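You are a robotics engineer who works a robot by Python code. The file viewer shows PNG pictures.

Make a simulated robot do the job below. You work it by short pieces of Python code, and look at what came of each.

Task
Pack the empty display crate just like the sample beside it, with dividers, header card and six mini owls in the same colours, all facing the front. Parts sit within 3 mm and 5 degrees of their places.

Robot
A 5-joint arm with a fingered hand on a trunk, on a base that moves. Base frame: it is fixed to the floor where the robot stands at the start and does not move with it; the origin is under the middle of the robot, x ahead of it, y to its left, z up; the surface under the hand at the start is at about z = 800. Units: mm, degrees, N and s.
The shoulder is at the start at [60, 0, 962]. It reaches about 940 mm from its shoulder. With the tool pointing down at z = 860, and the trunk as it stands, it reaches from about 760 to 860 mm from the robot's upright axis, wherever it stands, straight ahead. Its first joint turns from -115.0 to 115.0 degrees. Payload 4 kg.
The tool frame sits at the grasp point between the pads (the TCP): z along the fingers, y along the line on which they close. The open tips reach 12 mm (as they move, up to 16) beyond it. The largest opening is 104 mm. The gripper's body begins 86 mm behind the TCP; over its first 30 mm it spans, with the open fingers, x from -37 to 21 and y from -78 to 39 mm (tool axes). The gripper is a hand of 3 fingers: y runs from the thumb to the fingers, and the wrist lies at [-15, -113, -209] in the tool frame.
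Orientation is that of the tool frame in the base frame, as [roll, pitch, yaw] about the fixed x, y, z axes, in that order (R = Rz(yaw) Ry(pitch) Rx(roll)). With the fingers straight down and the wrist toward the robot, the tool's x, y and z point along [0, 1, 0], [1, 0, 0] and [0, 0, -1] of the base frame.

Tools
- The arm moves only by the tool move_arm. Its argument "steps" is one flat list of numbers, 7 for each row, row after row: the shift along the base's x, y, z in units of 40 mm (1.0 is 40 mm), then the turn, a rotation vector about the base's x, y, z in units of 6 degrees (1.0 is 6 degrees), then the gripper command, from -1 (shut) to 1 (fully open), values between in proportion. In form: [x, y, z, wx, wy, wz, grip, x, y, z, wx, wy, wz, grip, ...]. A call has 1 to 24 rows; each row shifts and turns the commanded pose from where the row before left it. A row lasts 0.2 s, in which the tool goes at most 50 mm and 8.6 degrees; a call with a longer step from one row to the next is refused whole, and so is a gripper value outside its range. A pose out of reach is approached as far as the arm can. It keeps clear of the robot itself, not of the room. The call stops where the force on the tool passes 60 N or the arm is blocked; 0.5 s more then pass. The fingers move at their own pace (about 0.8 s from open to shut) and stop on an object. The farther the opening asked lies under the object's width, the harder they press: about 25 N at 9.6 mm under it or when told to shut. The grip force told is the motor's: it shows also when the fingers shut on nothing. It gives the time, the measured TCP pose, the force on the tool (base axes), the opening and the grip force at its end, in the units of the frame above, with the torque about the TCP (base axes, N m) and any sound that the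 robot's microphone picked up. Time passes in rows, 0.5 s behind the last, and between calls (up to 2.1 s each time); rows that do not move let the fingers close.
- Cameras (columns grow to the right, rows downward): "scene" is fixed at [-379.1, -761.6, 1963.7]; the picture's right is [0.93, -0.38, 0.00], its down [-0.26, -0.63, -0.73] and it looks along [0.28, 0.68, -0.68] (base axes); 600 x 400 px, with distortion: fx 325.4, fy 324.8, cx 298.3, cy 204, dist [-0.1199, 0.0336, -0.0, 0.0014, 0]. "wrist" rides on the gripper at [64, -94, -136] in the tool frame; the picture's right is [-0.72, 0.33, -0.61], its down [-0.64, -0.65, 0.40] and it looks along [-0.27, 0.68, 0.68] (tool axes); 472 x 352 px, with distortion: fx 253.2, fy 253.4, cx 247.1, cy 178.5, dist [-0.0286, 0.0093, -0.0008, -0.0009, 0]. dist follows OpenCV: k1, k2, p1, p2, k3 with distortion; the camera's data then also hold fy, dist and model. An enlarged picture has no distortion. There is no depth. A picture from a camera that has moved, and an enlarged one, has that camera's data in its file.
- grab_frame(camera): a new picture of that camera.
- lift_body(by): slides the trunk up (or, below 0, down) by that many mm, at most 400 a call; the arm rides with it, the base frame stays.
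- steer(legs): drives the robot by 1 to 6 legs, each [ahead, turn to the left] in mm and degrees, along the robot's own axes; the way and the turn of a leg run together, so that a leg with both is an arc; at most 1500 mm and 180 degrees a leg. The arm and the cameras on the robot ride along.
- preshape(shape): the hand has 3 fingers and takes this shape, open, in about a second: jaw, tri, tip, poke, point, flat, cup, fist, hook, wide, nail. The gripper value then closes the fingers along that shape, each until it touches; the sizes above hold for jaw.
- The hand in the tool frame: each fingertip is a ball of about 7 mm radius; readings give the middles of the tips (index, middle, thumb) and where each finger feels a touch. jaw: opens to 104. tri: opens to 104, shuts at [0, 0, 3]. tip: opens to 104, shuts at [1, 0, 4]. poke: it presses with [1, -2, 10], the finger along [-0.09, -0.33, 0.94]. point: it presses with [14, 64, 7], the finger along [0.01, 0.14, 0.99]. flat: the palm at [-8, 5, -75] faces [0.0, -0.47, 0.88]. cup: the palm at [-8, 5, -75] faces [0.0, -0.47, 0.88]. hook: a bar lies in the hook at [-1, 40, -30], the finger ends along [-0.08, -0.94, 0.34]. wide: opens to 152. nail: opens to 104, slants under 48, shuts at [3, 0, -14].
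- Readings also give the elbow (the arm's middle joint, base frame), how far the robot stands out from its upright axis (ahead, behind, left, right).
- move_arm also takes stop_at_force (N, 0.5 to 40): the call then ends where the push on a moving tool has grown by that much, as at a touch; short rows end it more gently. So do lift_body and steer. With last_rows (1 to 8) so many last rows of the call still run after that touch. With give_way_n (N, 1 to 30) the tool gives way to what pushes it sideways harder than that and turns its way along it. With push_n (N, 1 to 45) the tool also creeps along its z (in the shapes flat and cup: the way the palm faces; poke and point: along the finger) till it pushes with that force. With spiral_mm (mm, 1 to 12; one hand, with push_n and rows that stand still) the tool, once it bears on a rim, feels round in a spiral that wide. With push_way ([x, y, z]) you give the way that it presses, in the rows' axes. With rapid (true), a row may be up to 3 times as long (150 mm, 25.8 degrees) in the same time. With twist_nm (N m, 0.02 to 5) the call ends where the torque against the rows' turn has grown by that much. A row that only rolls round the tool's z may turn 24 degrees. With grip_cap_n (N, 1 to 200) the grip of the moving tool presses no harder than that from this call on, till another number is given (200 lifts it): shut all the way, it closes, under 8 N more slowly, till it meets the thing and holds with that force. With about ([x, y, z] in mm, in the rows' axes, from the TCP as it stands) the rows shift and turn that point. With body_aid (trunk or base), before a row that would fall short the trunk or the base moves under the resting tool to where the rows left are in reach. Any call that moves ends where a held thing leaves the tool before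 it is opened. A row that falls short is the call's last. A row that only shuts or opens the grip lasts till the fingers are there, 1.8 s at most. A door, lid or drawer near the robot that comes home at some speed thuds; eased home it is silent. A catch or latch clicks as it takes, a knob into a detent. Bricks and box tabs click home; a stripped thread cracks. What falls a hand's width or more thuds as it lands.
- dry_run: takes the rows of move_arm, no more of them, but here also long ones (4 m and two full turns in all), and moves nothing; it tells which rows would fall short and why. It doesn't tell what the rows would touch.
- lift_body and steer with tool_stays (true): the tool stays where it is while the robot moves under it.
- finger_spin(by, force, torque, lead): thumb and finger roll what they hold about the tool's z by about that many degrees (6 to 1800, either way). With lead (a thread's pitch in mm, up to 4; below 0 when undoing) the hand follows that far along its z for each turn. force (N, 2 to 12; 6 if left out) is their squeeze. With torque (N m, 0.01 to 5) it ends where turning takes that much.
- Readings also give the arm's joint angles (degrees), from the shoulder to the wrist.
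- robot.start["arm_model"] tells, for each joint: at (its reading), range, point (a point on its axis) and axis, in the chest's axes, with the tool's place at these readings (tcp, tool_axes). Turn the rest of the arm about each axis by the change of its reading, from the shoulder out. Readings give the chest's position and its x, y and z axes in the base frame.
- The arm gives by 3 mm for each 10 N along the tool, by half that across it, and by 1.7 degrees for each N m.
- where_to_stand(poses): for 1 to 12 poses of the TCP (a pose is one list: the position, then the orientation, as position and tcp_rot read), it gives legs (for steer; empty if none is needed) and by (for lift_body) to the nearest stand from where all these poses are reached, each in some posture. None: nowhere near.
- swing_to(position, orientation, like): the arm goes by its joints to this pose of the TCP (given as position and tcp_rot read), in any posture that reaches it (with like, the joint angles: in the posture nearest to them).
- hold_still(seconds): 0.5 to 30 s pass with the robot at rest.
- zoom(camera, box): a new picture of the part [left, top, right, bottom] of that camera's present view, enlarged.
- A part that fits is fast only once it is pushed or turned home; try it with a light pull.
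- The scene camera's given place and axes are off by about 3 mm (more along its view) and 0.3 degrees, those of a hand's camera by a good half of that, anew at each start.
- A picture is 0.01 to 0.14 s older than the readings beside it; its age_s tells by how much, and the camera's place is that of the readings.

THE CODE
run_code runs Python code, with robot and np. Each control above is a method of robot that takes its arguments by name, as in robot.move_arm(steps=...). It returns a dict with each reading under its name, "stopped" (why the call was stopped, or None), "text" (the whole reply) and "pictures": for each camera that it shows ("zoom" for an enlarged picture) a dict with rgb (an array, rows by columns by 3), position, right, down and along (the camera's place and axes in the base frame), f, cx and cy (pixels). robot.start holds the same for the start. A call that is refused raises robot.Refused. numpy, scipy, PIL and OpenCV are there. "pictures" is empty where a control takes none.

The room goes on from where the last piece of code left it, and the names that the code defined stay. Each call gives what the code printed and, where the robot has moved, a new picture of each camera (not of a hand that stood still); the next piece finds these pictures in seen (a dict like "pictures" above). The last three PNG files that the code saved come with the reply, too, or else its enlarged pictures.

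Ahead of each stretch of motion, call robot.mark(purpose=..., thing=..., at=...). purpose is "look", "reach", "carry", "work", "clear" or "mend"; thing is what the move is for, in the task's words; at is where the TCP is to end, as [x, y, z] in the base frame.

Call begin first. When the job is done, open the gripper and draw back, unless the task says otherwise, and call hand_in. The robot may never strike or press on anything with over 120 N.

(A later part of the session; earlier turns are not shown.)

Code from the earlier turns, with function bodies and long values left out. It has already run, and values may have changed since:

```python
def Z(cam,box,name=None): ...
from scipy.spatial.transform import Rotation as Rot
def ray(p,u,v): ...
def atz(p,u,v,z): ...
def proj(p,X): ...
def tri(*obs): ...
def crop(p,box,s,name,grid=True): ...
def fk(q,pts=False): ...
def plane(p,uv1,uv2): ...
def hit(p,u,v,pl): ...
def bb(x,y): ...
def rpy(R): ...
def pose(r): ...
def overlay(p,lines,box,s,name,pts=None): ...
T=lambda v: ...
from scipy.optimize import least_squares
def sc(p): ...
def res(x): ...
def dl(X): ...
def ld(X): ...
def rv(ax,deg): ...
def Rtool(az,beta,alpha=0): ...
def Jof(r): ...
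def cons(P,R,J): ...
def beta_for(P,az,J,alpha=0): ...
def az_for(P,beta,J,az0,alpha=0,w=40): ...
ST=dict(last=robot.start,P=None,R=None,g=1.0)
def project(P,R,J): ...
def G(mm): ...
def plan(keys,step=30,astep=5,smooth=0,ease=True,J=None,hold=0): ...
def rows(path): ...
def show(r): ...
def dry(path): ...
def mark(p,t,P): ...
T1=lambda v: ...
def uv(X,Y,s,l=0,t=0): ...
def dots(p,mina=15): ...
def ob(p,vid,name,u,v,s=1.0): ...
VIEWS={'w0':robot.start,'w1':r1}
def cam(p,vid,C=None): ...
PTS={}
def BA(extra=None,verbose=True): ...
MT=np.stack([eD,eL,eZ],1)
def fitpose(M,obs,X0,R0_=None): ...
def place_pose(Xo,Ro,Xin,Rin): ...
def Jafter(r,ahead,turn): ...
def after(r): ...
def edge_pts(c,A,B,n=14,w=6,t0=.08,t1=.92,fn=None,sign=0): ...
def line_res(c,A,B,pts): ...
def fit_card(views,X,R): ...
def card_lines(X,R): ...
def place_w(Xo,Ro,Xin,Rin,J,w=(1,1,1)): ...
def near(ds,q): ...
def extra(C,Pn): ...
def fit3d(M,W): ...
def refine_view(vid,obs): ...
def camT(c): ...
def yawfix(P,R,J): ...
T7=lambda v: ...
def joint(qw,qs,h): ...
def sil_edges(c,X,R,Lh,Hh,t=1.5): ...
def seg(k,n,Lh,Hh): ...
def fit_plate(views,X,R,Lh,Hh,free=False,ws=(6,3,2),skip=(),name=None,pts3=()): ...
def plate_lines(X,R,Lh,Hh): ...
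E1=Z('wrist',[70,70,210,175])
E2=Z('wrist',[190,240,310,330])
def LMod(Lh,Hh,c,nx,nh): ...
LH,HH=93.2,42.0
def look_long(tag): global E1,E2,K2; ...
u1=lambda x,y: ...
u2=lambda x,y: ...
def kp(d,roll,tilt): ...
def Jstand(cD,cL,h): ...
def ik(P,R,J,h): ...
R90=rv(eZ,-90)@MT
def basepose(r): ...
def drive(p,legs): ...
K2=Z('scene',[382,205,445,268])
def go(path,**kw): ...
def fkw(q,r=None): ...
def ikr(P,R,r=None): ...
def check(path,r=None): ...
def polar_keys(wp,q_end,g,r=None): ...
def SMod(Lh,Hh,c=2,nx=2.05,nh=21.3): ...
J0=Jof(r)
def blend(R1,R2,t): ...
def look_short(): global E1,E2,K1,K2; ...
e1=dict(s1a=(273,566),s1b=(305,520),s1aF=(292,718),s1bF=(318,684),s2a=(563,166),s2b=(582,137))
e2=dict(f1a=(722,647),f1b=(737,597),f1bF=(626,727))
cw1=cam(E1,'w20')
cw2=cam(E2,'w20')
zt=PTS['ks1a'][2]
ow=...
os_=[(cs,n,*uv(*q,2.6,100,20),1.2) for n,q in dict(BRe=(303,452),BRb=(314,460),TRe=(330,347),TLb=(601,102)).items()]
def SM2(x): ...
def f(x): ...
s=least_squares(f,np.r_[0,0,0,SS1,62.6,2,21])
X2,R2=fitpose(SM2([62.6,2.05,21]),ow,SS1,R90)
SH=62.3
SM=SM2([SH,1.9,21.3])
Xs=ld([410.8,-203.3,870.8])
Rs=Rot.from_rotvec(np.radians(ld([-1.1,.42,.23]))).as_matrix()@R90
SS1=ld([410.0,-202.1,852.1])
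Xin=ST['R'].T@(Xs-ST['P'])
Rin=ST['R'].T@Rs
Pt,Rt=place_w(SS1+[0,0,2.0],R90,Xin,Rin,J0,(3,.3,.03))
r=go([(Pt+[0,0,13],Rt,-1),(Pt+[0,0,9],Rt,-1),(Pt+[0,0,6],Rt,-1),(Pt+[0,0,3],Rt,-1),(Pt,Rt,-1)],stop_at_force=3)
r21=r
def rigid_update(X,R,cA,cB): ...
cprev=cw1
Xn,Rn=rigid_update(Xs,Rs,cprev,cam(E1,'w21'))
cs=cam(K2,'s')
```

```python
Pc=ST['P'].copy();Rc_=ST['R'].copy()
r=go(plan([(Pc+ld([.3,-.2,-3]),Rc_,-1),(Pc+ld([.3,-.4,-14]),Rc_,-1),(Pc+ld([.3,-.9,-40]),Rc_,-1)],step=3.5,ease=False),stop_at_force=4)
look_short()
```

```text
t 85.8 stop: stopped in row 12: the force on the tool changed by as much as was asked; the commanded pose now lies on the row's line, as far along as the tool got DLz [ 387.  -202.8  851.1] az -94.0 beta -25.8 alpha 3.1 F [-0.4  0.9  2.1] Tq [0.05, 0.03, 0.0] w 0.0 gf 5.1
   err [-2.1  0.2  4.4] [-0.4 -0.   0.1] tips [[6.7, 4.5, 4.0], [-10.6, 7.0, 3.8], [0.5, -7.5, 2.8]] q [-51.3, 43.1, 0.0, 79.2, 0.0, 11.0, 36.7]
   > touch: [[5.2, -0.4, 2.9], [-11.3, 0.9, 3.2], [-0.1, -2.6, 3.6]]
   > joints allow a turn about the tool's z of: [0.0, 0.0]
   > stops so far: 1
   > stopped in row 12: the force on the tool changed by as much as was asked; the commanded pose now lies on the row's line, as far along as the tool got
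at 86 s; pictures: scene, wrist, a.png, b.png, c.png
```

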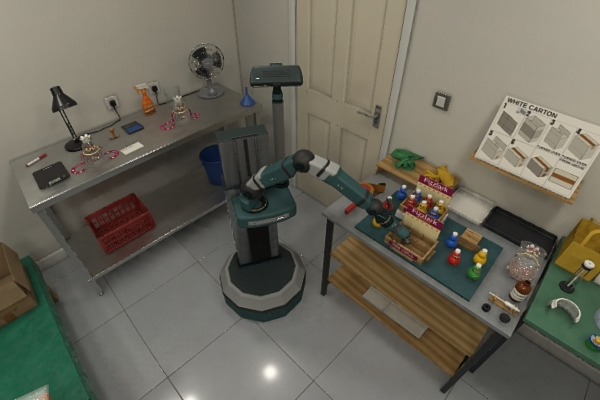

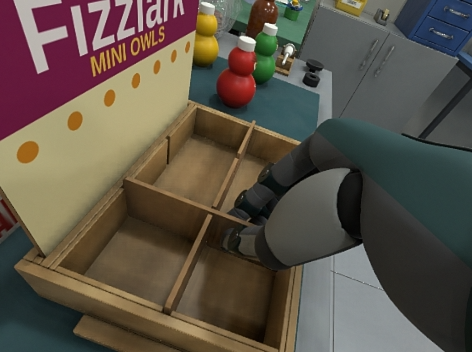

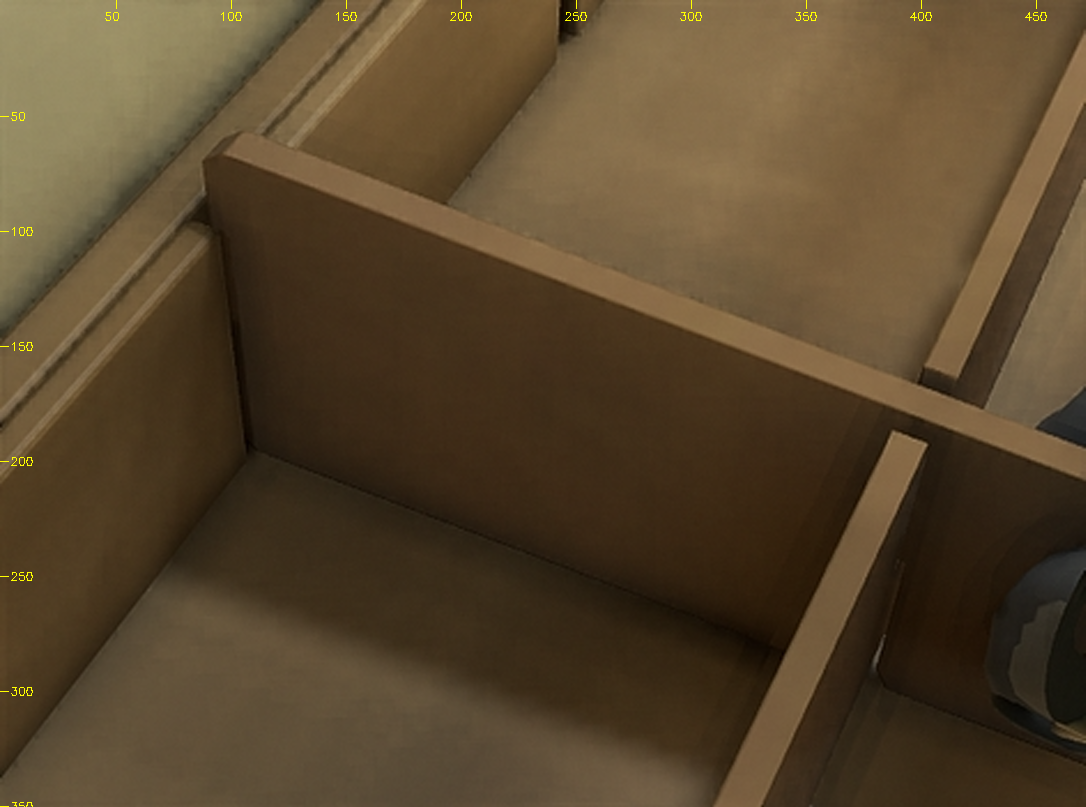

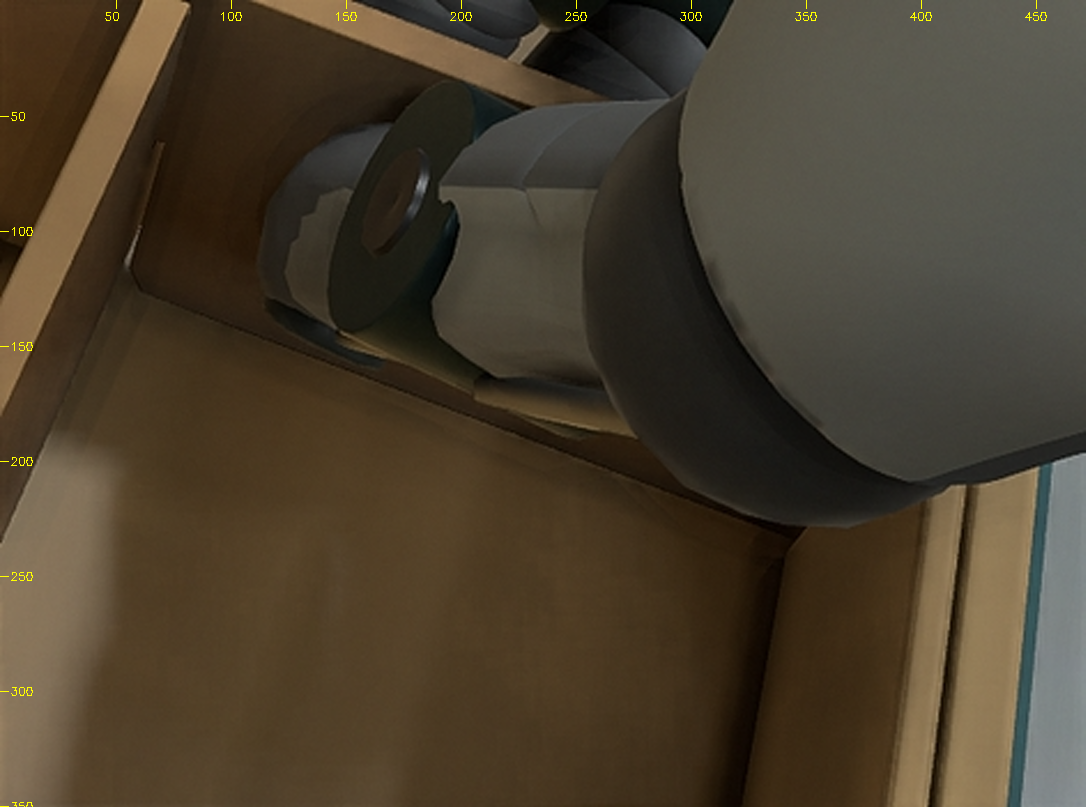

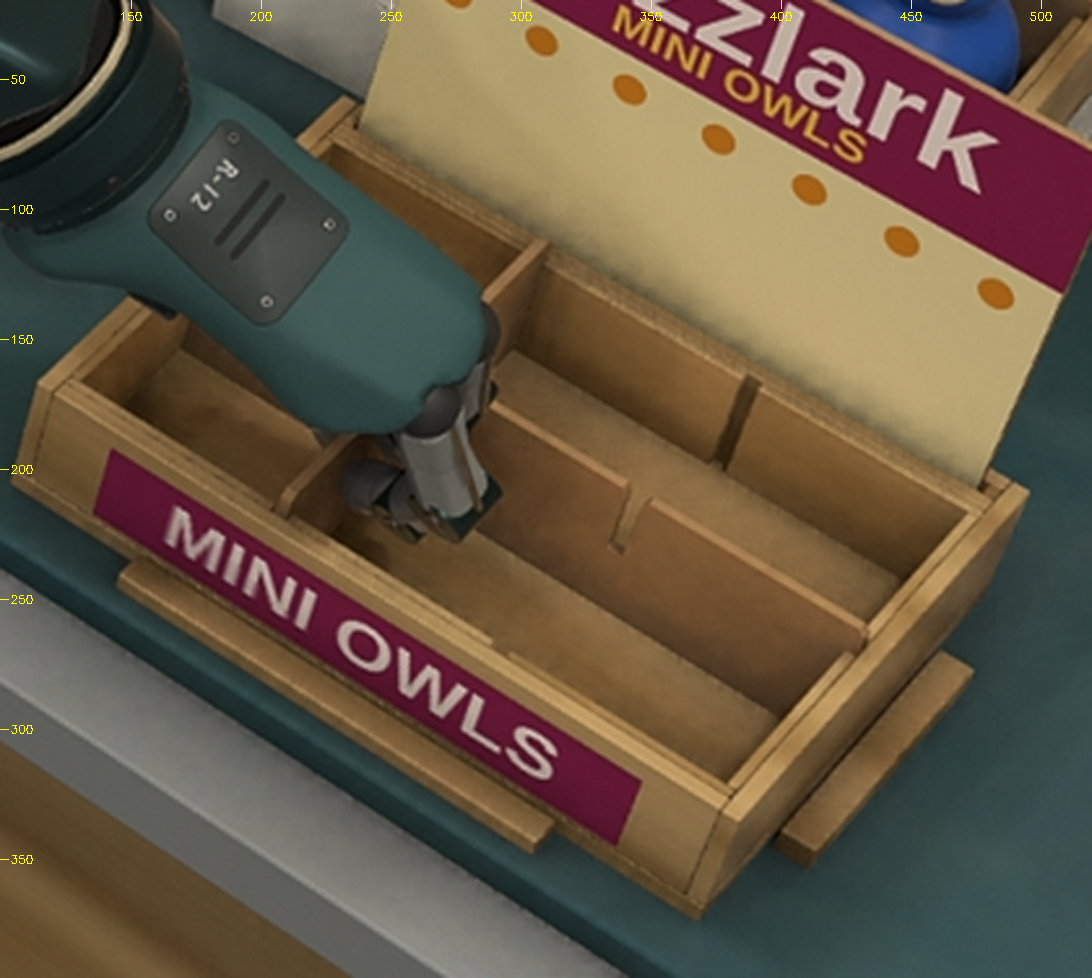

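```python
r22=r
Pc=ST['P'].copy();Rc_=ST['R'].copy();J0=Jof(r)
Pe,Re=fkw([-98,-8,118,26.5,36.5]);print(dl(Pe))
ST['g']=G(14)
keys=[(Pc+[0,0,35],Rc_,G(14)),(ld([380,-170,955]),Rc_,G(14)),(ld([395,-30,1010]),blend(Rc_,Re,.25),G(14)),(ld([470,170,1030]),blend(Rc_,Re,.65),G(14)),(Pe,Re,G(14))]
p2=plan(keys,step=42,astep=7,smooth=.7);check(p2);print(len(p2))
mark('clear','short divider',Pe)
r=go([(Pc,Rc_,G(14))]*2+p2)
N2=Z('scene',[382,212,440,268]);crop(N2,[100,20,520,396],2.6,'c.png')
if not r.get('short'):
    b0=basepose(r)
    s=least_squares(lambda x:drive(b0,[x])[:2]-[-5,-755],[1300,46]);leg=[float(s.x[0]),float(s.x[1])];print(leg,drive(b0,[leg]))
    mark('reach','short divider',ld([590,-449.5,846]))
    r=robot.steer(legs=[leg]);after(r);print(basepose(r))
```

```text
[ 520.9  329.8 1032.9]
q min [-98.   -8.1  78.7  13.2  33.4] max [-51.2  41.4 118.2  26.5  37.1] err 0.0
17
t 90.7 stop: None DLz [ 520.2  329.7 1030.3] az -47.2 beta -24.1 alpha -0.2 F [ 0.  -0.8 -0.5] Tq [0.0, 0.0, 0.02] w 12.3 gf 0.2
   err [-0.6 -0.1 -2.6] [ 0.3  0.4 -0.1] tips [[6.2, 14.0, 4.4], [-11.0, 14.0, 3.6], [0.4, -14.7, 3.3]] q [-98.0, -7.7, 0.0, 117.8, 0.0, 26.8, 36.7]
   > joints allow a turn about the tool's z of: [0.0, 0.0]
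   > stops so far: 1
[1299.6568101134067, 45.87081277896348] [  -5.  -755.   -70.9]
t 97.3 stop: None DLz [ 414.1 -583.9 1030.6] az -3.5 beta -24.2 alpha -0.2 F [ 0.2 -0.5  0.1] Tq [0.0, 0.05, 0.03] w 12.3 gf 0.1
   err [-106.8 -913.7   -2.3] [ 0.2  0.4 43.6] tips [[6.2, 14.0, 4.4], [-11.0, 14.0, 3.6], [0.4, -14.7, 3.3]] q [-98.1, -7.6, 0.0, 117.8, 0.0, 26.8, 36.8]
   > stops so far: 1
   > cut short: leg 1
   base [265.6, -714.7, -50.8] J [ -10.4 -822.   961.7] chest [266.4, -717.2, 961.7]
[ -27.7 -764.6  -73.2]
at 97 s; pictures: scene, wrist, c.png
```

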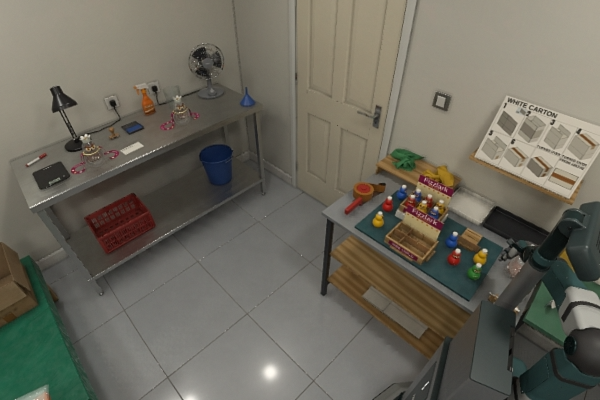

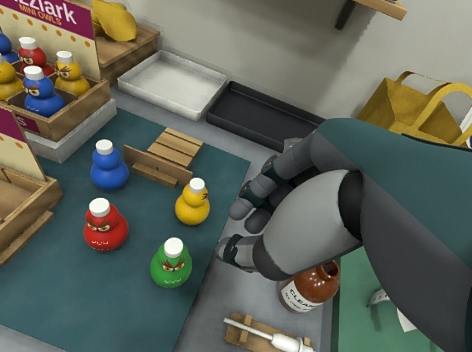

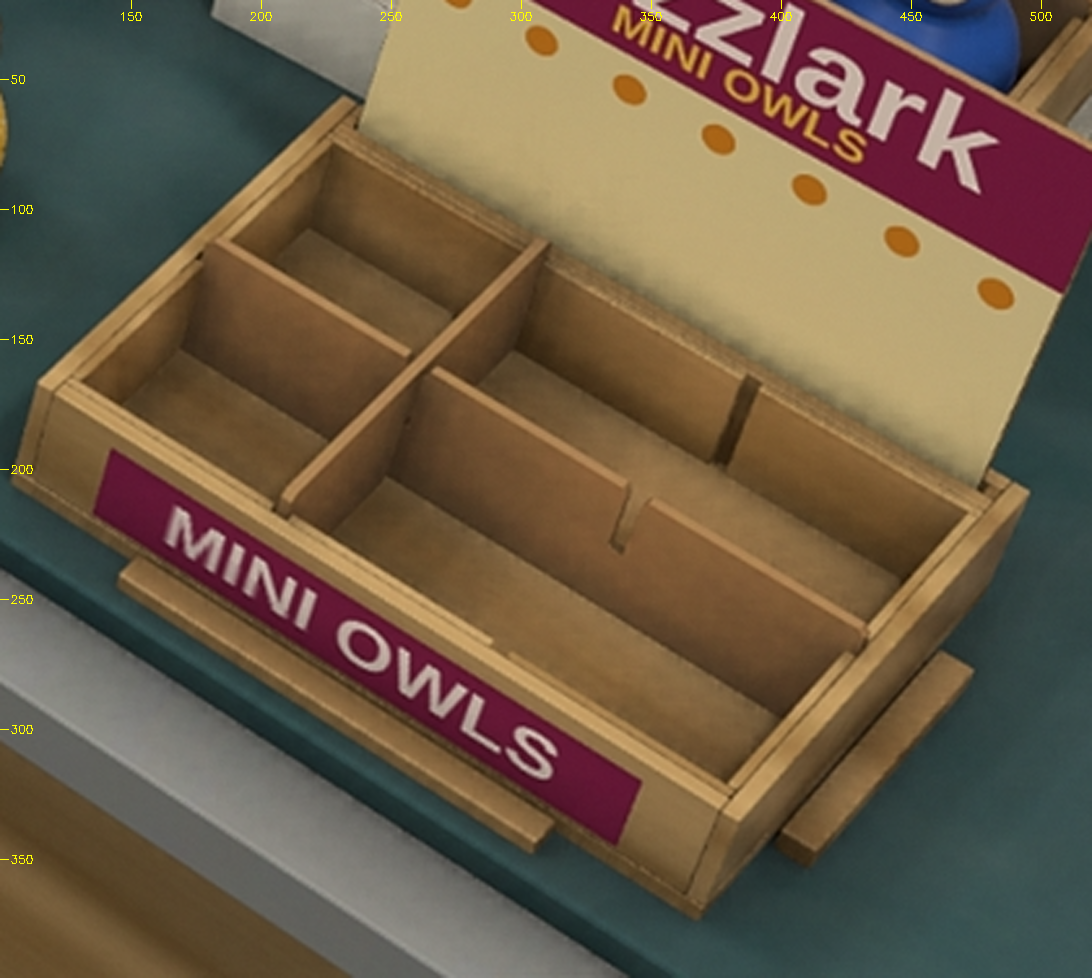

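```python
r23=r;VIEWS['w23']=r23
O23=Z('wrist',[75,130,225,300])
J0=Jof(r)
Pg=ld([591.6,-449.7,845.8]);b_=beta_for(Pg,0,J0,0);Rg=Rtool(0,b_,0);print(b_)
print('thumb ball',dl(Pg+Rg@[0,-33,-50]),'thumb base',dl(Pg+Rg@[0,-50,-85]))
path=plan([(ld([520,-500,1005]),Rg,G(14)),(Pg+ld([-6,-4,95]),Rg,G(14)),(Pg+[0,0,55],Rg,G(14)),(Pg+[0,0,22],Rg,G(14))],step=36,smooth=.7);check(path)
mark('reach','short divider',Pg)
r=go(path)
Pc=ST['P'].copy();d=Pg-np.array(r['position'])
r=go(plan([(Pc+d*[1,1,.3],Rg,G(14)),(Pc+d,Rg,G(14))],step=7,ease=False),stop_at_force=4)
if not r.get('short'):
    Pg=ST['P'].copy()
    r=go([(ST['P'],ST['R'],-1.0)],grip_cap_n=5)
    mark('carry','short divider',ld([387.5,-263.5,852]))
    u_=(Pg-J0)*[1,1,0];u_/=np.linalg.norm(u_)
    path=plan([(Pg+[0,0,25],Rg,-1),(Pg+[0,0,100],Rg,-1),(Pg-60*u_+[0,0,160],Rg,-1),(Pg-190*u_+[0,0,180],Rg,-1)],step=26,smooth=.8);check(path)
    r=go(path)
r24=r;VIEWS['w24']=r24
K1=Z('wrist',[110,130,330,330]);crop(K1,[30,0,450,352],2.6,'a.png')
```

```text
-24.720695037603676
thumb ball [ 558.6 -470.6  891.2] thumb base [ 541.6 -485.2  923. ]
q min [-102.3   -4.5   82.1   14.7   36.9] max [-99.1  37.8 115.3  26.1  37.4] err 0.0
t 100.4 stop: None DLz [ 592.8 -451.9  867.8] az -0.1 beta -24.6 alpha 0.1 F [-0.3 -1.2 -0.7] Tq [-0.01, 0.03, 0.0] w 12.3 gf 0.0
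   err [ 1.2 -2.2 -0. ] [-0.1 -0.1 -0.1] tips [[6.2, 14.0, 4.4], [-11.0, 14.0, 3.6], [0.4, -14.7, 3.3]] q [-101.6, 37.7, 0.0, 84.2, 0.0, 14.6, 37.2]
   > joints allow a turn about the tool's z of: [0.0, 0.0]
   > stops so far: 1
t 101.7 stop: None DLz [ 591.5 -447.9  845.1] az 0.0 beta -24.7 alpha -0.0 F [ 0.1  0.7 -0.4] Tq [-0.01, 0.01, -0.01] w 12.3 gf 0.1
   err [ 1.  -0.4 -0.7] [-0.1 -0.  -0. ] tips [[6.2, 14.0, 4.4], [-11.0, 14.0, 3.6], [0.4, -14.7, 3.3]] q [-102.0, 39.6, 0.0, 85.0, 0.0, 11.9, 37.4]
   > joints allow a turn about the tool's z of: [0.0, 0.0]
   > stops so far: 1
t 102.8 stop: None DLz [ 591.5 -448.   845.6] az 0.0 beta -24.7 alpha -0.0 F [-0.  -0.3 -0.1] Tq [-0.01, 0.04, -0.03] w 0.0 gf 5.4
   err [ 1.1 -0.6 -0.2] [-0.1 -0.  -0. ] tips [[5.3, 7.3, 4.1], [-11.1, 7.2, 4.6], [-0.3, -7.0, 2.9]] q [-101.9, 39.6, 0.0, 85.0, 0.0, 11.9, 37.4]
   > mean force: [-0.09, 0.13, 0.11]
   > touch: [[6.1, 1.3, 4.4], [-10.8, 2.3, 2.3], [0.3, -0.9, 3.6]]
   > joints allow a turn about the tool's z of: [0.0, 0.0]
   > stops so far: 1
q min [-102.5   -2.2   80.3   13.5   36.8] max [-101.5   38.6  113.2   27.1   37.6] err 0.0
t 106.2 stop: None DLz [ 428.9 -549.7 1026.6] az -0.4 beta -24.2 alpha 0.2 F [ 0.4  0.2 -0.8] Tq [0.01, -0.02, -0.04] w 0.0 gf 4.5
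   err [-0.3 -1.7  0.8] [-0.2  0.  -0.1] tips [[5.3, 7.3, 4.1], [-11.0, 7.8, 2.4], [-0.3, -7.0, 2.9]] q [-100.9, -2.5, 0.0, 113.4, 0.0, 25.7, 36.7]
   > touch: [[5.8, 2.1, 3.3], [-10.7, 2.1, 3.1], [-0.1, -0.4, 3.3]]
   > joints allow a turn about the tool's z of: [0.0, 0.0]
   > stops so far: 1
at 106 s; pictures: scene, wrist, a.png
```

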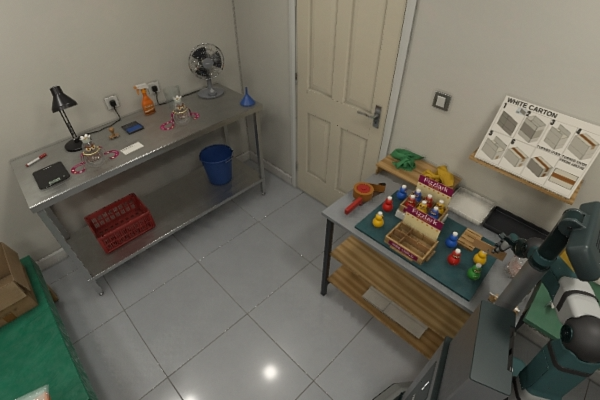

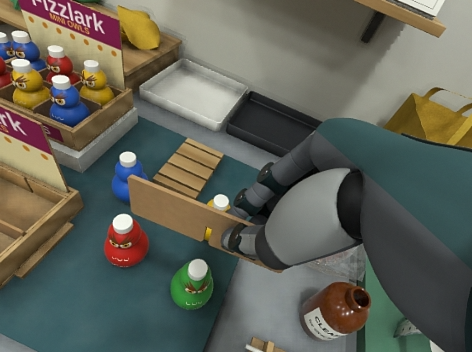

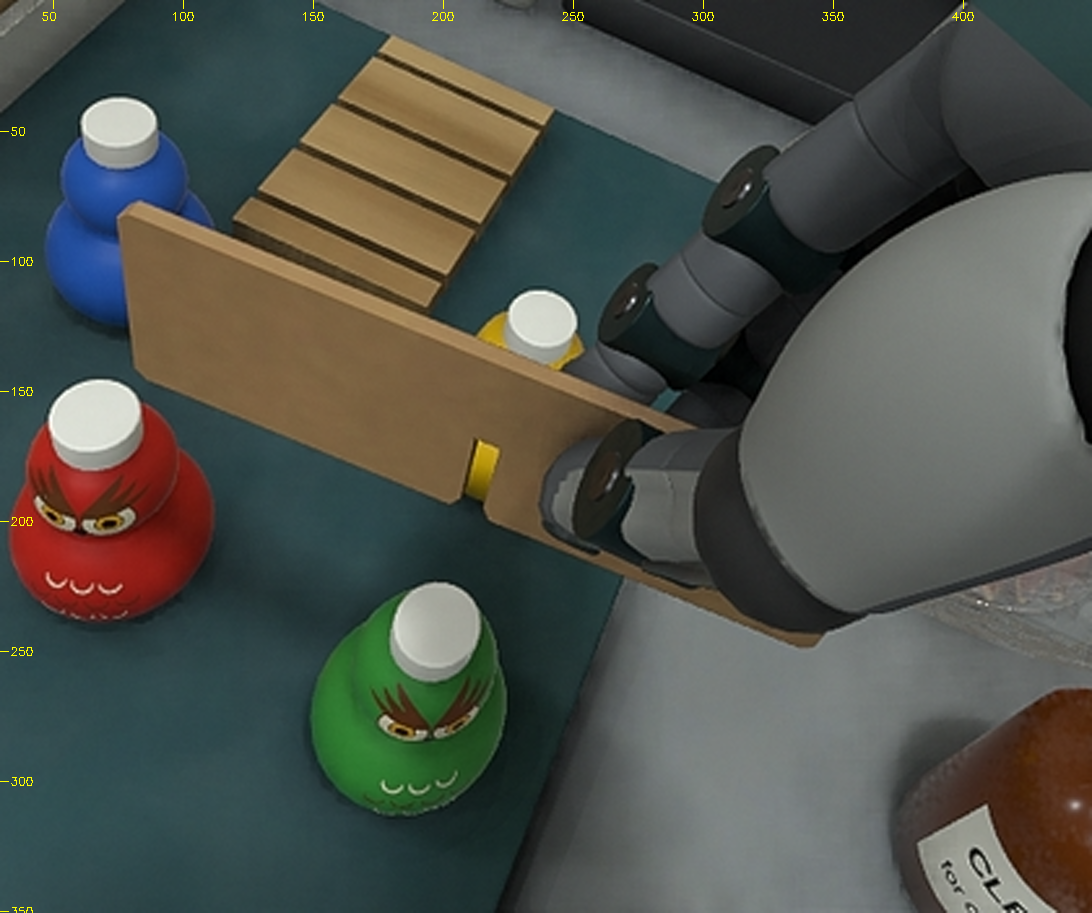

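```python
c=cam(K1,'w24');P_,R_=pose(r24)
ow=[(c,n,*uv(*q,2.6,30),1) for n,q in dict(BL=(146,380),BLe=(135,368),TL=(130,213),TLe=(117,219),TLb=(140,201),BR=(804,648),BRe=(815,645),na=(476,439),nb=(500,448)).items()]
Xs,Rs=fitpose(SM,ow,P_+ld([0,22,-33]))
Xs,Rs=fit_plate([c],Xs,Rs,SH,HH,ws=(3,2),skip=[(0,'right')],pts3=[(c_,SM[n],(u,v),s) for c_,n,u,v,s in ow])
Xin=R_.T@(Xs-P_);Rin=R_.T@Rs;print(Xin,np.degrees(Rot.from_matrix(Rin@(Rg.T@MT).T).as_rotvec()))
O24=Z('wrist',[85,140,235,320])
SS2=ld([410.0,-263.6,852.1])
Rp_=rv([0,0,1],-1.0)
Pp,Rp=place_pose(SS2,R90,Rp_@Xin,Rp_@Rin)
b0=basepose(ST['last'])
def f(x):
    p=drive(b0,[x]);return [p[0]-55,cons(Pp,Rp,Jstand(*p))*500]
s=least_squares(f,[-1250,-46]);leg=[float(s.x[0]),float(s.x[1])];print(leg,drive(b0,[leg]))
pp=np.array([drive(b0,[[leg[0]*t,leg[1]*t]]) for t in np.linspace(0,1,30)]);print('min distance to left leg',np.hypot(pp[:,0]-334,pp[:,1]-178).min())
```

```text
rms 0.44 pos [ 427.6 -531.   994.2] rot about D,L,z [-2.28, 2.73, 1.7]
med 0.14 pos [ 427.5 -530.9  994.3] rot [-1.92, 2.36, 1.63] size 124.6 42.0
[ 3.9 -1.6 37.2] [ 3.2 -1.4 -0.8]
[-1236.6365776393293, -41.32817907718247] [  55.   442.8 -114.6]
min distance to left leg 358.28267947104877
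at 106 s; pictures: 175_zoom.png
```

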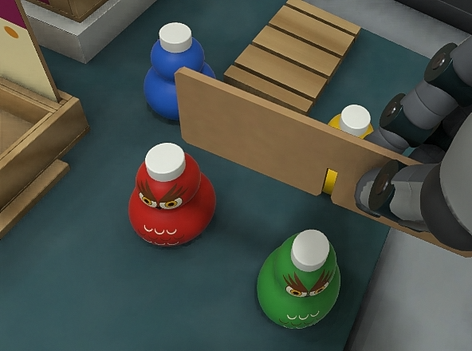

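```python
mark('carry','short divider',Pp-[0,0,32])
r=robot.steer(legs=[leg]);after(r);print(basepose(r))
J0=Jof(r);print('residual',np.degrees(cons(Pp,Rp,J0)))
r25=r;VIEWS['w25']=r25
K1=Z('wrist',[110,130,330,330]);crop(K1,[30,0,450,352],2.6,'a.png')
```

```text
t 112.3 stop: None DLz [ 516.8  337.  1027.3] az -39.7 beta -24.2 alpha 0.2 F [-0.4 -0.8  0.7] Tq [-0.02, -0.02, 0.01] w 0.0 gf 4.8
   err [ 87.5 885.    1.5] [ -0.2   0.1 -39.4] tips [[5.3, 7.3, 4.1], [-10.3, 8.2, 4.3], [-1.1, -7.5, 3.1]] q [-100.9, -2.5, 0.0, 113.4, 0.0, 25.7, 36.7]
   > touch: [[4.4, 1.5, 3.3], [-12.2, 3.4, 4.2], [0.1, -1.1, 4.5]]
   > stops so far: 1
   > cut short: leg 1
   base [-150.1, 439.8, -89.8] J [  3.7 404.3 960.9] chest [-151.2, 435.1, 960.9]
[  26.4  459.9 -112.2]
residual -1.106699696552093
at 112 s; pictures: scene, wrist, a.png
```

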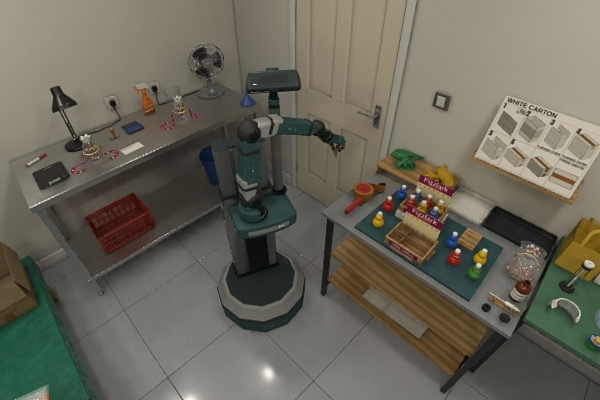

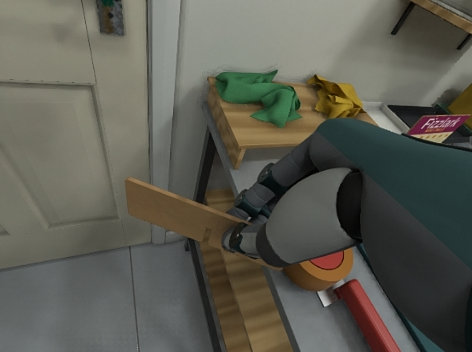

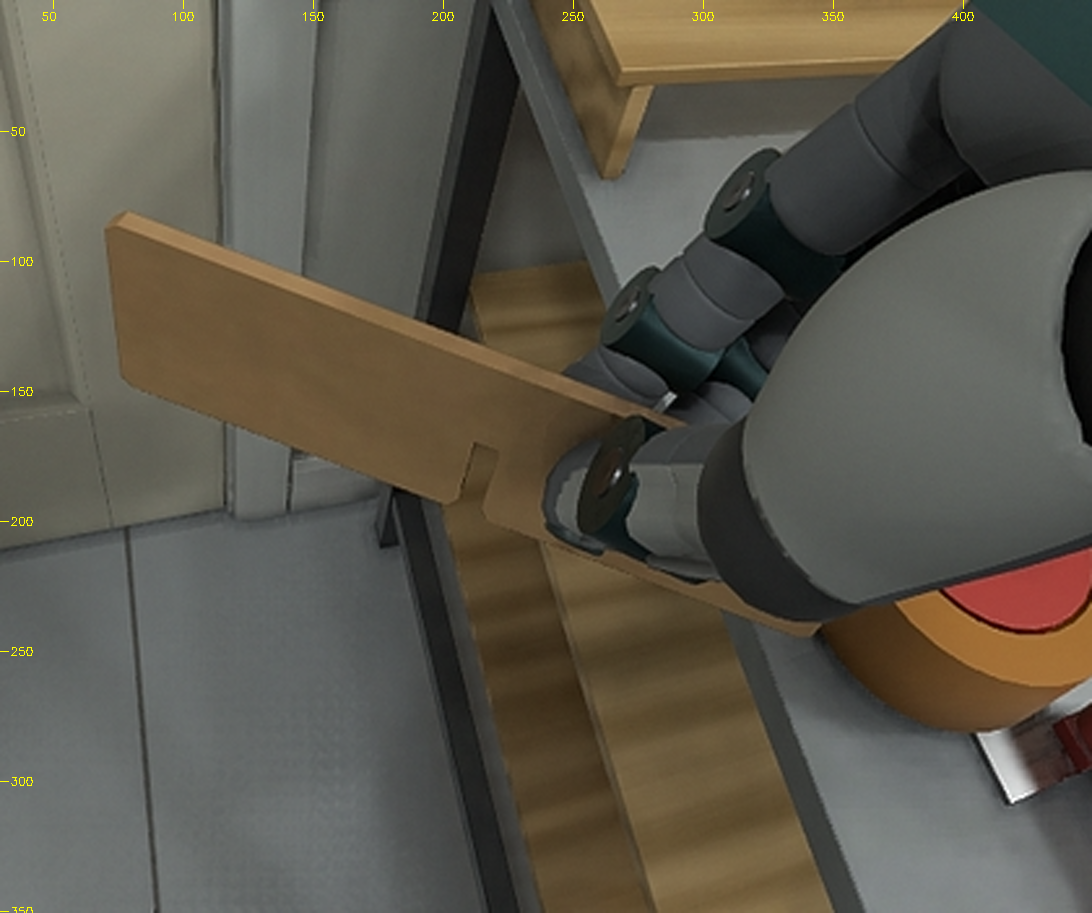

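```python
c=cam(K1,'w25');P_,R_=pose(r25)
ow=[(c,n,*uv(*q,2.6,30),1) for n,q in dict(BL=(133,389),BLe=(121,376),TL=(119,225),TLe=(105,229),TLb=(127,211),BR=(803,637),BRe=(815,633),na=(475,441),nb=(499,451)).items()]
Xs,Rs=fitpose(SM,ow,P_+R_@Xin,R_@Rin)
Xs,Rs=fit_plate([c],Xs,Rs,SH,HH,ws=(3,2),skip=[(0,'right')],pts3=[(c_,SM[n],(u,v),s) for c_,n,u,v,s in ow])
Xin=R_.T@(Xs-P_);Rin=R_.T@Rs;print(Xin,np.degrees(Rot.from_matrix(Rin@(Rg.T@MT).T).as_rotvec()))
Pp,Rp=place_pose(SS2,R90,Xin,Rin);print(np.degrees(cons(Pp,Rp,J0)))
Pt,Rt=place_w(SS2+[0,0,19],R90,Xin,Rin,J0,(3,.5,.05))
print(dl(Pt),ikr(Pt,Rt),ikr(Pt-[0,0,55],Rt))
for d,t in ((0,20),(0,35),(-40,0),(-60,0),(-50,15)):
    p=drive(basepose(r25),[[d,t]]);print(d,t,p,np.degrees(cons(Pp,Rp,Jstand(*p))).round(2),ik(Pp,Rp,Jstand(*p),p[2]))
```

```text
rms 0.55 pos [528.4 352.6 995.1] rot about D,L,z [0.71, -0.67, 2.79]
med 0.19 pos [528.4 352.8 995.1] rot [0.34, 1.64, -34.69] size 124.6 42.0
[ 4.7 -1.2 37.4] [ 3.7  0.3 -3.8]
-4.20891882893029
   residual about D,L,z [8.31, -0.42, 0.0]
[ 390.1 -266.7  903. ] (array([-49.6,  51.5,  51.6,  39.3,  41.8]), 0.0) (array([-49.6,  54. ,  55.9,  32.4,  41.8]), 0.0)
0 20 [ 26.4 459.9 -92.2] -3.16 (array([-28.5,  44.6,  70.2,  20.3,  38.3]), 5.8)
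0 35 [ 26.4 459.9 -77.2] -2.17 (array([-12.5,  43.5,  72.1,  19.5,  37.6]), 4.0)
-40 0 [  41.6  496.9 -112.2] -2.25 (array([-47.6,  52.8,  55.3,  27. ,  37.7]), 4.2)
-60 0 [  49.1  515.4 -112.2] -1.32 (array([-46.6,  56.2,  48.9,  29.9,  37. ]), 2.5)
-50 15 [ 39.1 508.1 -97.2] -1.33 (array([-31.6,  53. ,  54.9,  27.2,  37. ]), 2.5)
at 112 s; pictures: none, as the robot has not moved
```

```python
r=robot.steer(legs=[[-80,0]]);after(r);print(basepose(r));J0=Jof(r)
Pt,Rt=place_w(SS2+[0,0,19],R90,Xin,Rin,J0,(3,.5,.05));print(dl(Pt),ikr(Pt,Rt),ikr(Pt-[0,0,55],Rt))
R1=ST['R'].copy()
keys=[(ld([470,190,1025]),blend(R1,Rt,.5),-1),(ld([385,-90,1000]),blend(R1,Rt,.88),-1),(ld([378,-245,950]),Rt,-1),(Pt+ld([-3,0,20]),Rt,-1),(Pt,Rt,-1)]
path=plan(keys,step=36,smooth=.9);check(path);print(len(path))
for p in path[-11:]:
    X=p[0]+p[1]@Xin;print(dl(p[0]),dl(X+p[1]@Rin@[0,SH,0]),dl(X+p[1]@Rin@[0,-SH,0]))
dry(path)
```

```text
t 114.0 stop: None DLz [ 546.2  410.2 1026.5] az -39.6 beta -24.2 alpha 0.3 F [0.5 0.2 1.1] Tq [-0.05, 0.02, 0.02] w 0.0 gf 4.9
   err [29.5 73.2 -0.8] [-0.1 -0.1  0.2] tips [[5.3, 7.3, 4.1], [-10.3, 8.2, 4.3], [-0.6, -6.5, 2.2]] q [-100.9, -2.5, 0.0, 113.4, 0.0, 25.7, 36.7]
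   > touch: [[6.5, 1.9, 4.4], [-11.1, 3.0, 3.9], [-0.5, -1.6, 4.4]]
   > stops so far: 1
   base [-150.3, 512.0, -89.5] J [ 33.6 476.4 962.7] chest [-151.4, 513.1, 962.7]
[  56.  532. -112.]
   residual about D,L,z [1.18, -0.07, 0.0]
[ 390.2 -262.7  903.2] (array([-45.4,  60.7,  37. ,  38.4,  36.7]), 0.0) (array([-45.4,  62.5,  42.4,  31.2,  36.7]), 0.0)
q min [-99.   -4.1  36.9  24.3  35.6] max [-45.2  60.7 115.5  39.9  37.9] err 0.0
22
[ 419.6   24.1 1010.2] [498.9  43.7 977.1] [378.3  12.3 978.5]
[ 409.4   -9.7 1007.2] [489.4   6.3 974.1] [367.6 -19.6 975.5]
[ 399.1  -43.4 1004.2] [479.8 -31.  971.1] [356.9 -51.5 972.5]
[ 389.8  -77.2 1000.3] [471.1 -68.1 967.4] [347.4 -83.4 968.5]
[ 384.4 -110.9  992.9] [ 465.9 -104.4  960.1] [ 341.8 -115.8  961.1]
[ 382.5 -144.5  982.4] [ 464.2 -140.1  949.6] [ 339.9 -148.4  950.6]
[ 381.  -178.2  971.5] [ 462.8 -175.7  938.9] [ 338.3 -181.   939.7]
[ 379.5 -211.9  960.7] [ 461.4 -211.2  928.2] [ 336.8 -213.6  928.7]
[ 381.  -241.5  945.1] [ 463.1 -242.4  913.1] [ 338.5 -242.4  912.9]
[ 387.1 -260.6  920. ] [ 469.1 -261.6  887.8] [ 344.5 -261.5  887.8]
[ 390.2 -262.7  903.2] [ 472.3 -263.6  871.2] [ 347.7 -263.6  871. ]
every row is in reach
fingertips at the last pose, as now bent (base frame): [[470.0, -97.0, 902.0], [456.0, -103.0, 895.0], [460.0, -86.0, 900.0]]
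at 114 s; pictures: scene, wrist
```

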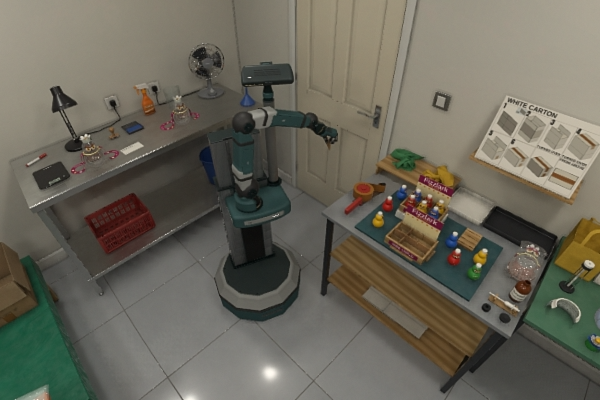

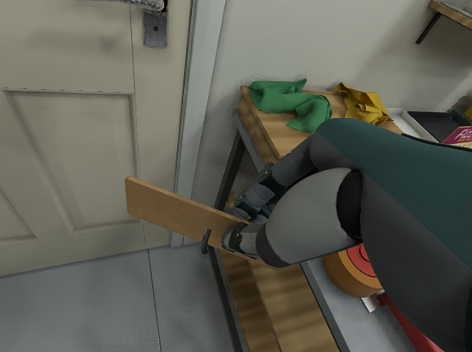

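```python
r=go(path);r26=r;VIEWS['w26']=r26
look_short()
```

```text
t 118.8 stop: None DLz [ 389.7 -261.3  901.6] az -95.1 beta -24.4 alpha 0.5 F [-0.1 -0.1 -1. ] Tq [0.02, -0.02, 0.01] w 0.0 gf 4.9
   err [-0.5  1.4 -1.6] [ 0.2  0.1 -0. ] tips [[5.3, 7.3, 4.1], [-10.1, 7.5, 3.9], [0.2, -6.3, 3.5]] q [-45.3, 59.9, 0.0, 38.3, 0.0, 37.9, 36.6]
   > touch: [[5.8, 1.9, 3.9], [-11.3, 2.9, 3.4], [0.6, -2.0, 3.2]]
   > joints allow a turn about the tool's z of: [0.0, 0.0]
   > stops so far: 1
at 119 s; pictures: scene, wrist, a.png, b.png, c.png
```

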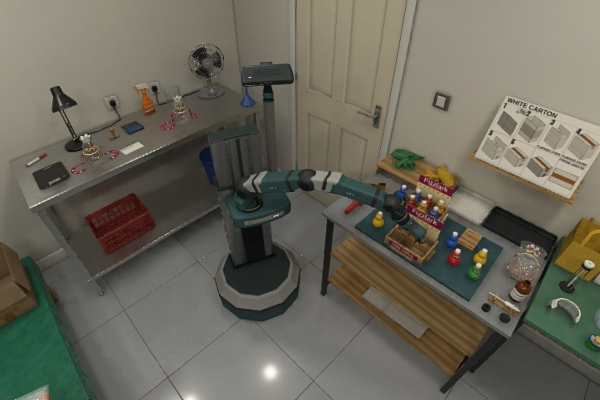

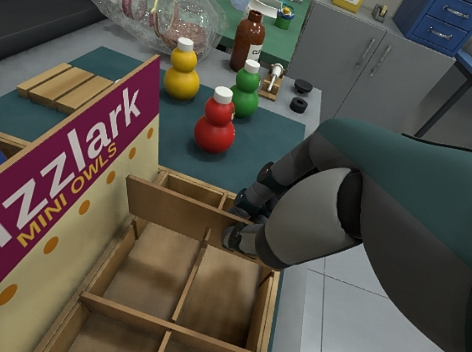

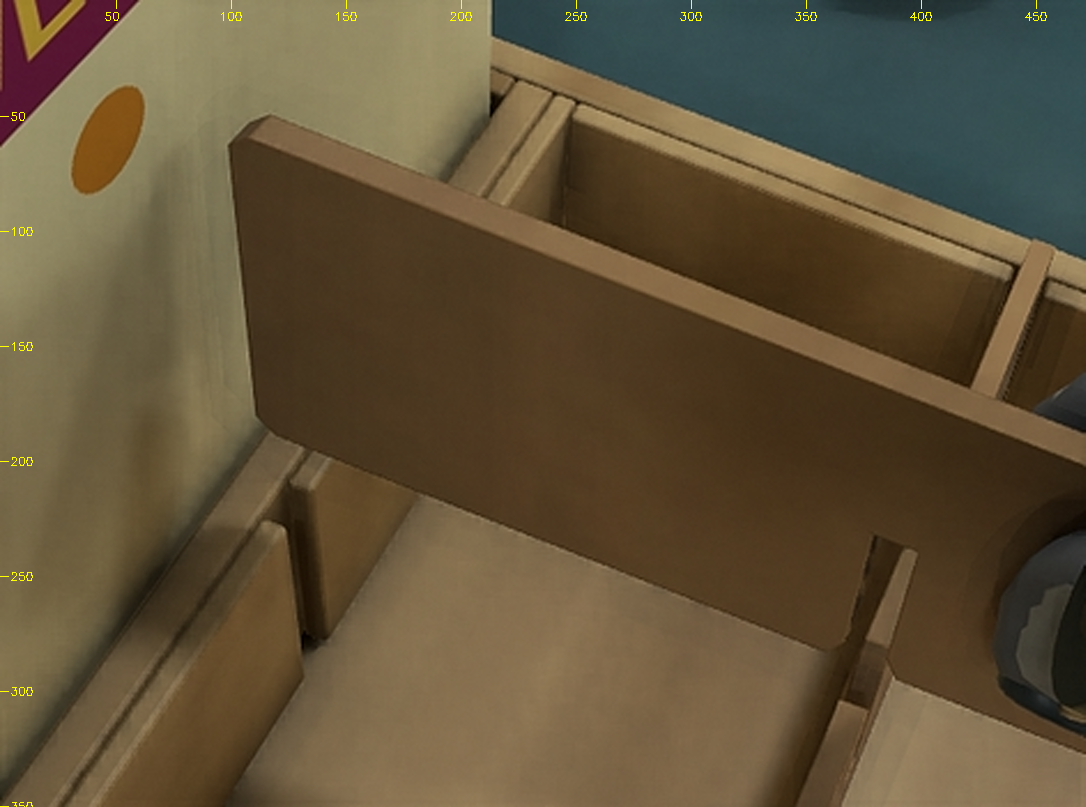

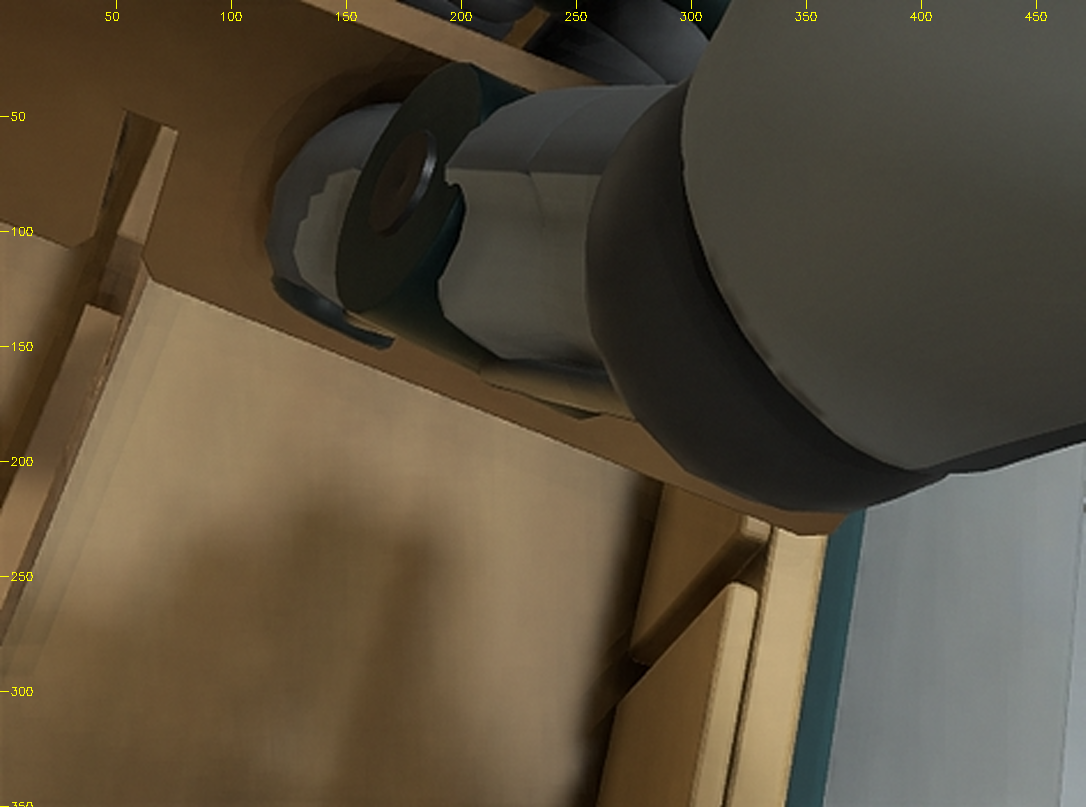

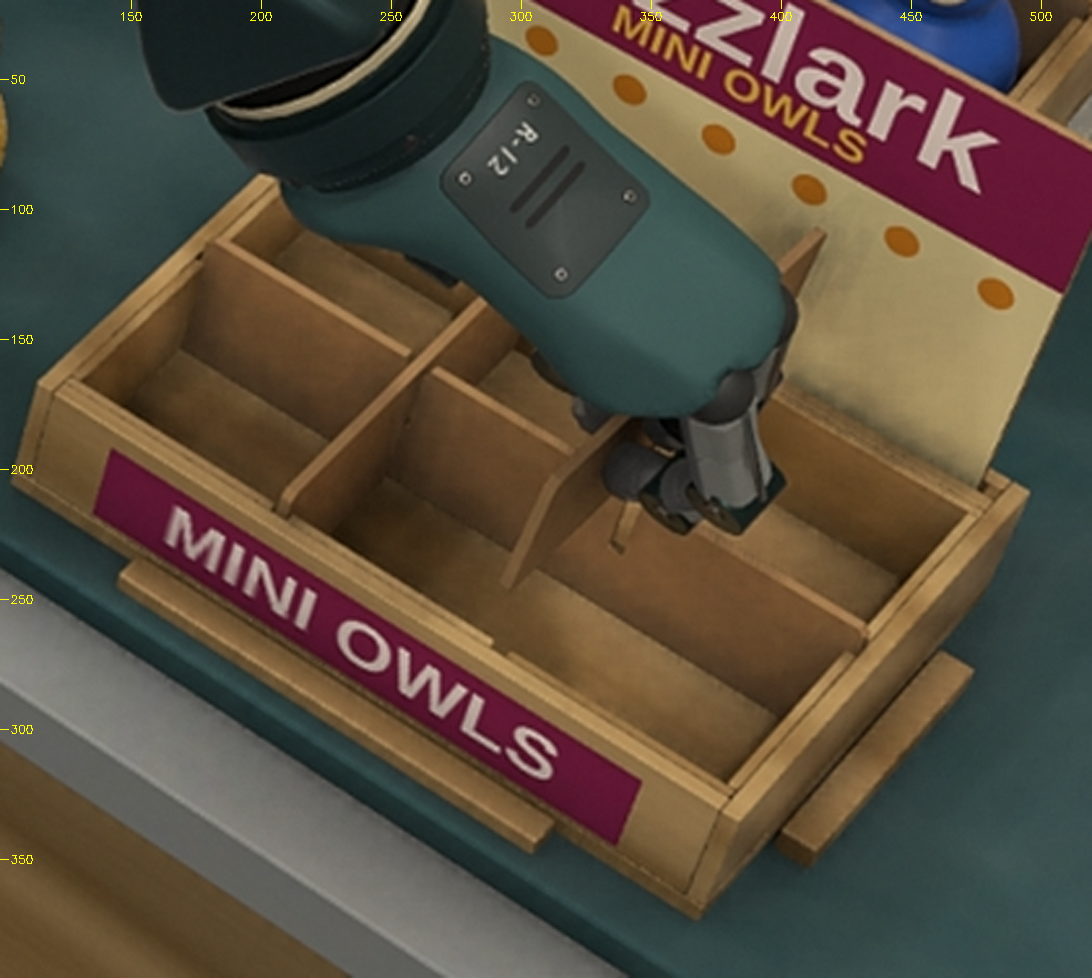

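```python
PTS['kf2bF']=PTS['kf2b'].copy();PTS['kf2bF'][2]=PTS['ks1aF'][2]
e1=dict(s2a=(286,528),s2b=(314,484),s2aF=(304,678),s2bF=(328,639),iBR=(570,119));e2=dict(f2a=(728,582),f2b=(742,533),f2bF=(631,652))
refine_view('w26',[(E1,PTS['k'+n],*uv(*q,2.3),2) for n,q in e1.items()]+[(E2,PTS['k'+n],*uv(*q,2.3),2) for n,q in e2.items()])
cw1=cam(E1,'w26');cw2=cam(E2,'w26');cs=cam(K2,'s')
for n,q in e1.items(): print(n,dl(atz(cw1,*uv(*q,2.3),PTS['k'+n][2])),dl(PTS['k'+n]))
for n,q in e2.items(): print(n,dl(atz(cw2,*uv(*q,2.3),PTS['k'+n][2])),dl(PTS['k'+n]))
print('long notch',[dl(atz(cw1,*uv(*q,2.3),zt+9.3)) for q in((840,700),(868,710),(865,640),(892,651))])
ow=[(cw1,n,*uv(*q,2.3),1) for n,q in dict(TL=(248,143),TLb=(270,116),TLe=(229,146),BLe=(256,415),BL=(276,435),na=(876,535),nb=(917,550)).items()]+[(cw2,n,*uv(*q,2.3),1.5) for n,q in dict(BR=(797,534),BRe=(833,534)).items()]
os_=[(cs,n,*uv(*q,2.6,100,20),1.2) for n,q in dict(BRe=(500,582),BRb=(511,590),TRe=(543,480),TLb=(825,234)).items()]
Xs,Rs=fitpose(SM,ow+os_,SS2,R90);print([dl(Rs@[0,a_,0]+Xs) for a_ in(SH,-SH)])
X2,R2=fitpose(SM,ow,SS2,R90);print([dl(R2@[0,a_,0]+X2) for a_ in(SH,-SH)])
O26=Z('wrist',[140,25,280,165])
```

```text
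w26 [ 1.  -1.2 -0.8  0.1  1.   0.5] rms 0.68
s2a [ 470.3 -261.2  852.1] [ 470.4 -261.3  852.1]
s2b [ 470.5 -266.7  852.1] [ 470.5 -265.9  852.1]
s2aF [ 470.  -260.5  819.6] [ 470.3 -261.1  819.6]
s2bF [ 470.  -265.7  819.6] [ 470.5 -265.8  819.6]
iBR [ 469.7 -323.5  852.1] [ 469.6 -323.9  852.1]
f2a [ 349.9 -261.   852.1] [ 349.6 -261.4  852.1]
f2b [ 349.5 -265.8  852.1] [ 349.6 -265.5  852.1]
f2bF [ 349.7 -265.9  819.6] [ 349.6 -265.5  819.6]
long notch [array([ 411.1, -260. ,  861.4]), array([ 408.2, -260. ,  861.4]), array([ 411.1, -267. ,  861.4]), array([ 408.1, -266.9,  861.4])]
rms 0.6 pos [ 410.1 -261.4  870. ] rot about D,L,z [2.63, 0.97, -1.69]
[array([ 472.3, -263.2,  868.9]), array([ 347.8, -259.6,  871.1])]
rms 0.66 pos [ 410.1 -261.4  870. ] rot about D,L,z [2.64, 0.92, -1.66]
[array([ 472.3, -263.2,  868.9]), array([ 347.8, -259.6,  871. ])]
at 119 s; pictures: 187_zoom.png
```

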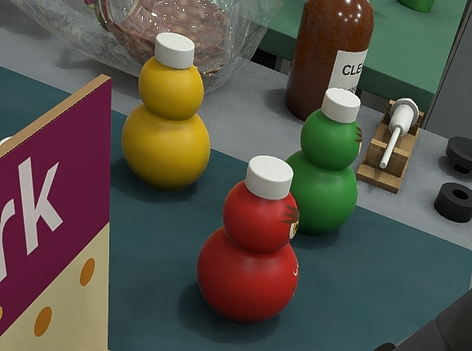

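```python
SS2=ld([409.9,-263.5,852.1])
Xin=ST['R'].T@(Xs-ST['P']);Rin=ST['R'].T@Rs
Pt,Rt=place_w(SS2+[0,0,2.0],R90,Xin,Rin,J0,(3,.3,.03))
print(dl(Pt-ST['P']),np.degrees(dl(Rot.from_matrix(Rt@ST['R'].T).as_rotvec())))
mark('work','short divider',Pt-[0,0,34])
r=go([(Pt+[0,0,13],Rt,-1),(Pt+[0,0,10],Rt,-1),(Pt+[0,0,6.5],Rt,-1),(Pt+[0,0,3],Rt,-1),(Pt,Rt,-1)],stop_at_force=3)
look_short()
```

```text
residual about D,L,z [-3.78, 0.09, -0.0]
[ -0.7   1.  -16.2] [-6.4 -0.8  1.7]
t 120.3 stop: None DLz [ 390.6 -261.1  888. ] az -93.5 beta -25.9 alpha 6.9 F [ 0.1 -0.  -0.1] Tq [0.03, 0.04, 0.02] w 0.0 gf 5.2
   err [1.  0.5 1. ] [ 0.  -0.1 -0.1] tips [[5.3, 7.3, 4.1], [-9.8, 7.9, 2.5], [0.2, -6.3, 3.5]] q [-45.4, 55.4, 0.0, 51.9, 0.0, 22.5, 34.3]
   > touch: [[5.6, 2.2, 4.4], [-10.4, 3.1, 2.4], [-0.6, -1.2, 2.7]]
   > joints allow a turn about the tool's z of: [0.0, 0.0]
   > stops so far: 1
at 120 s; pictures: scene, wrist, a.png, b.png, c.png
```

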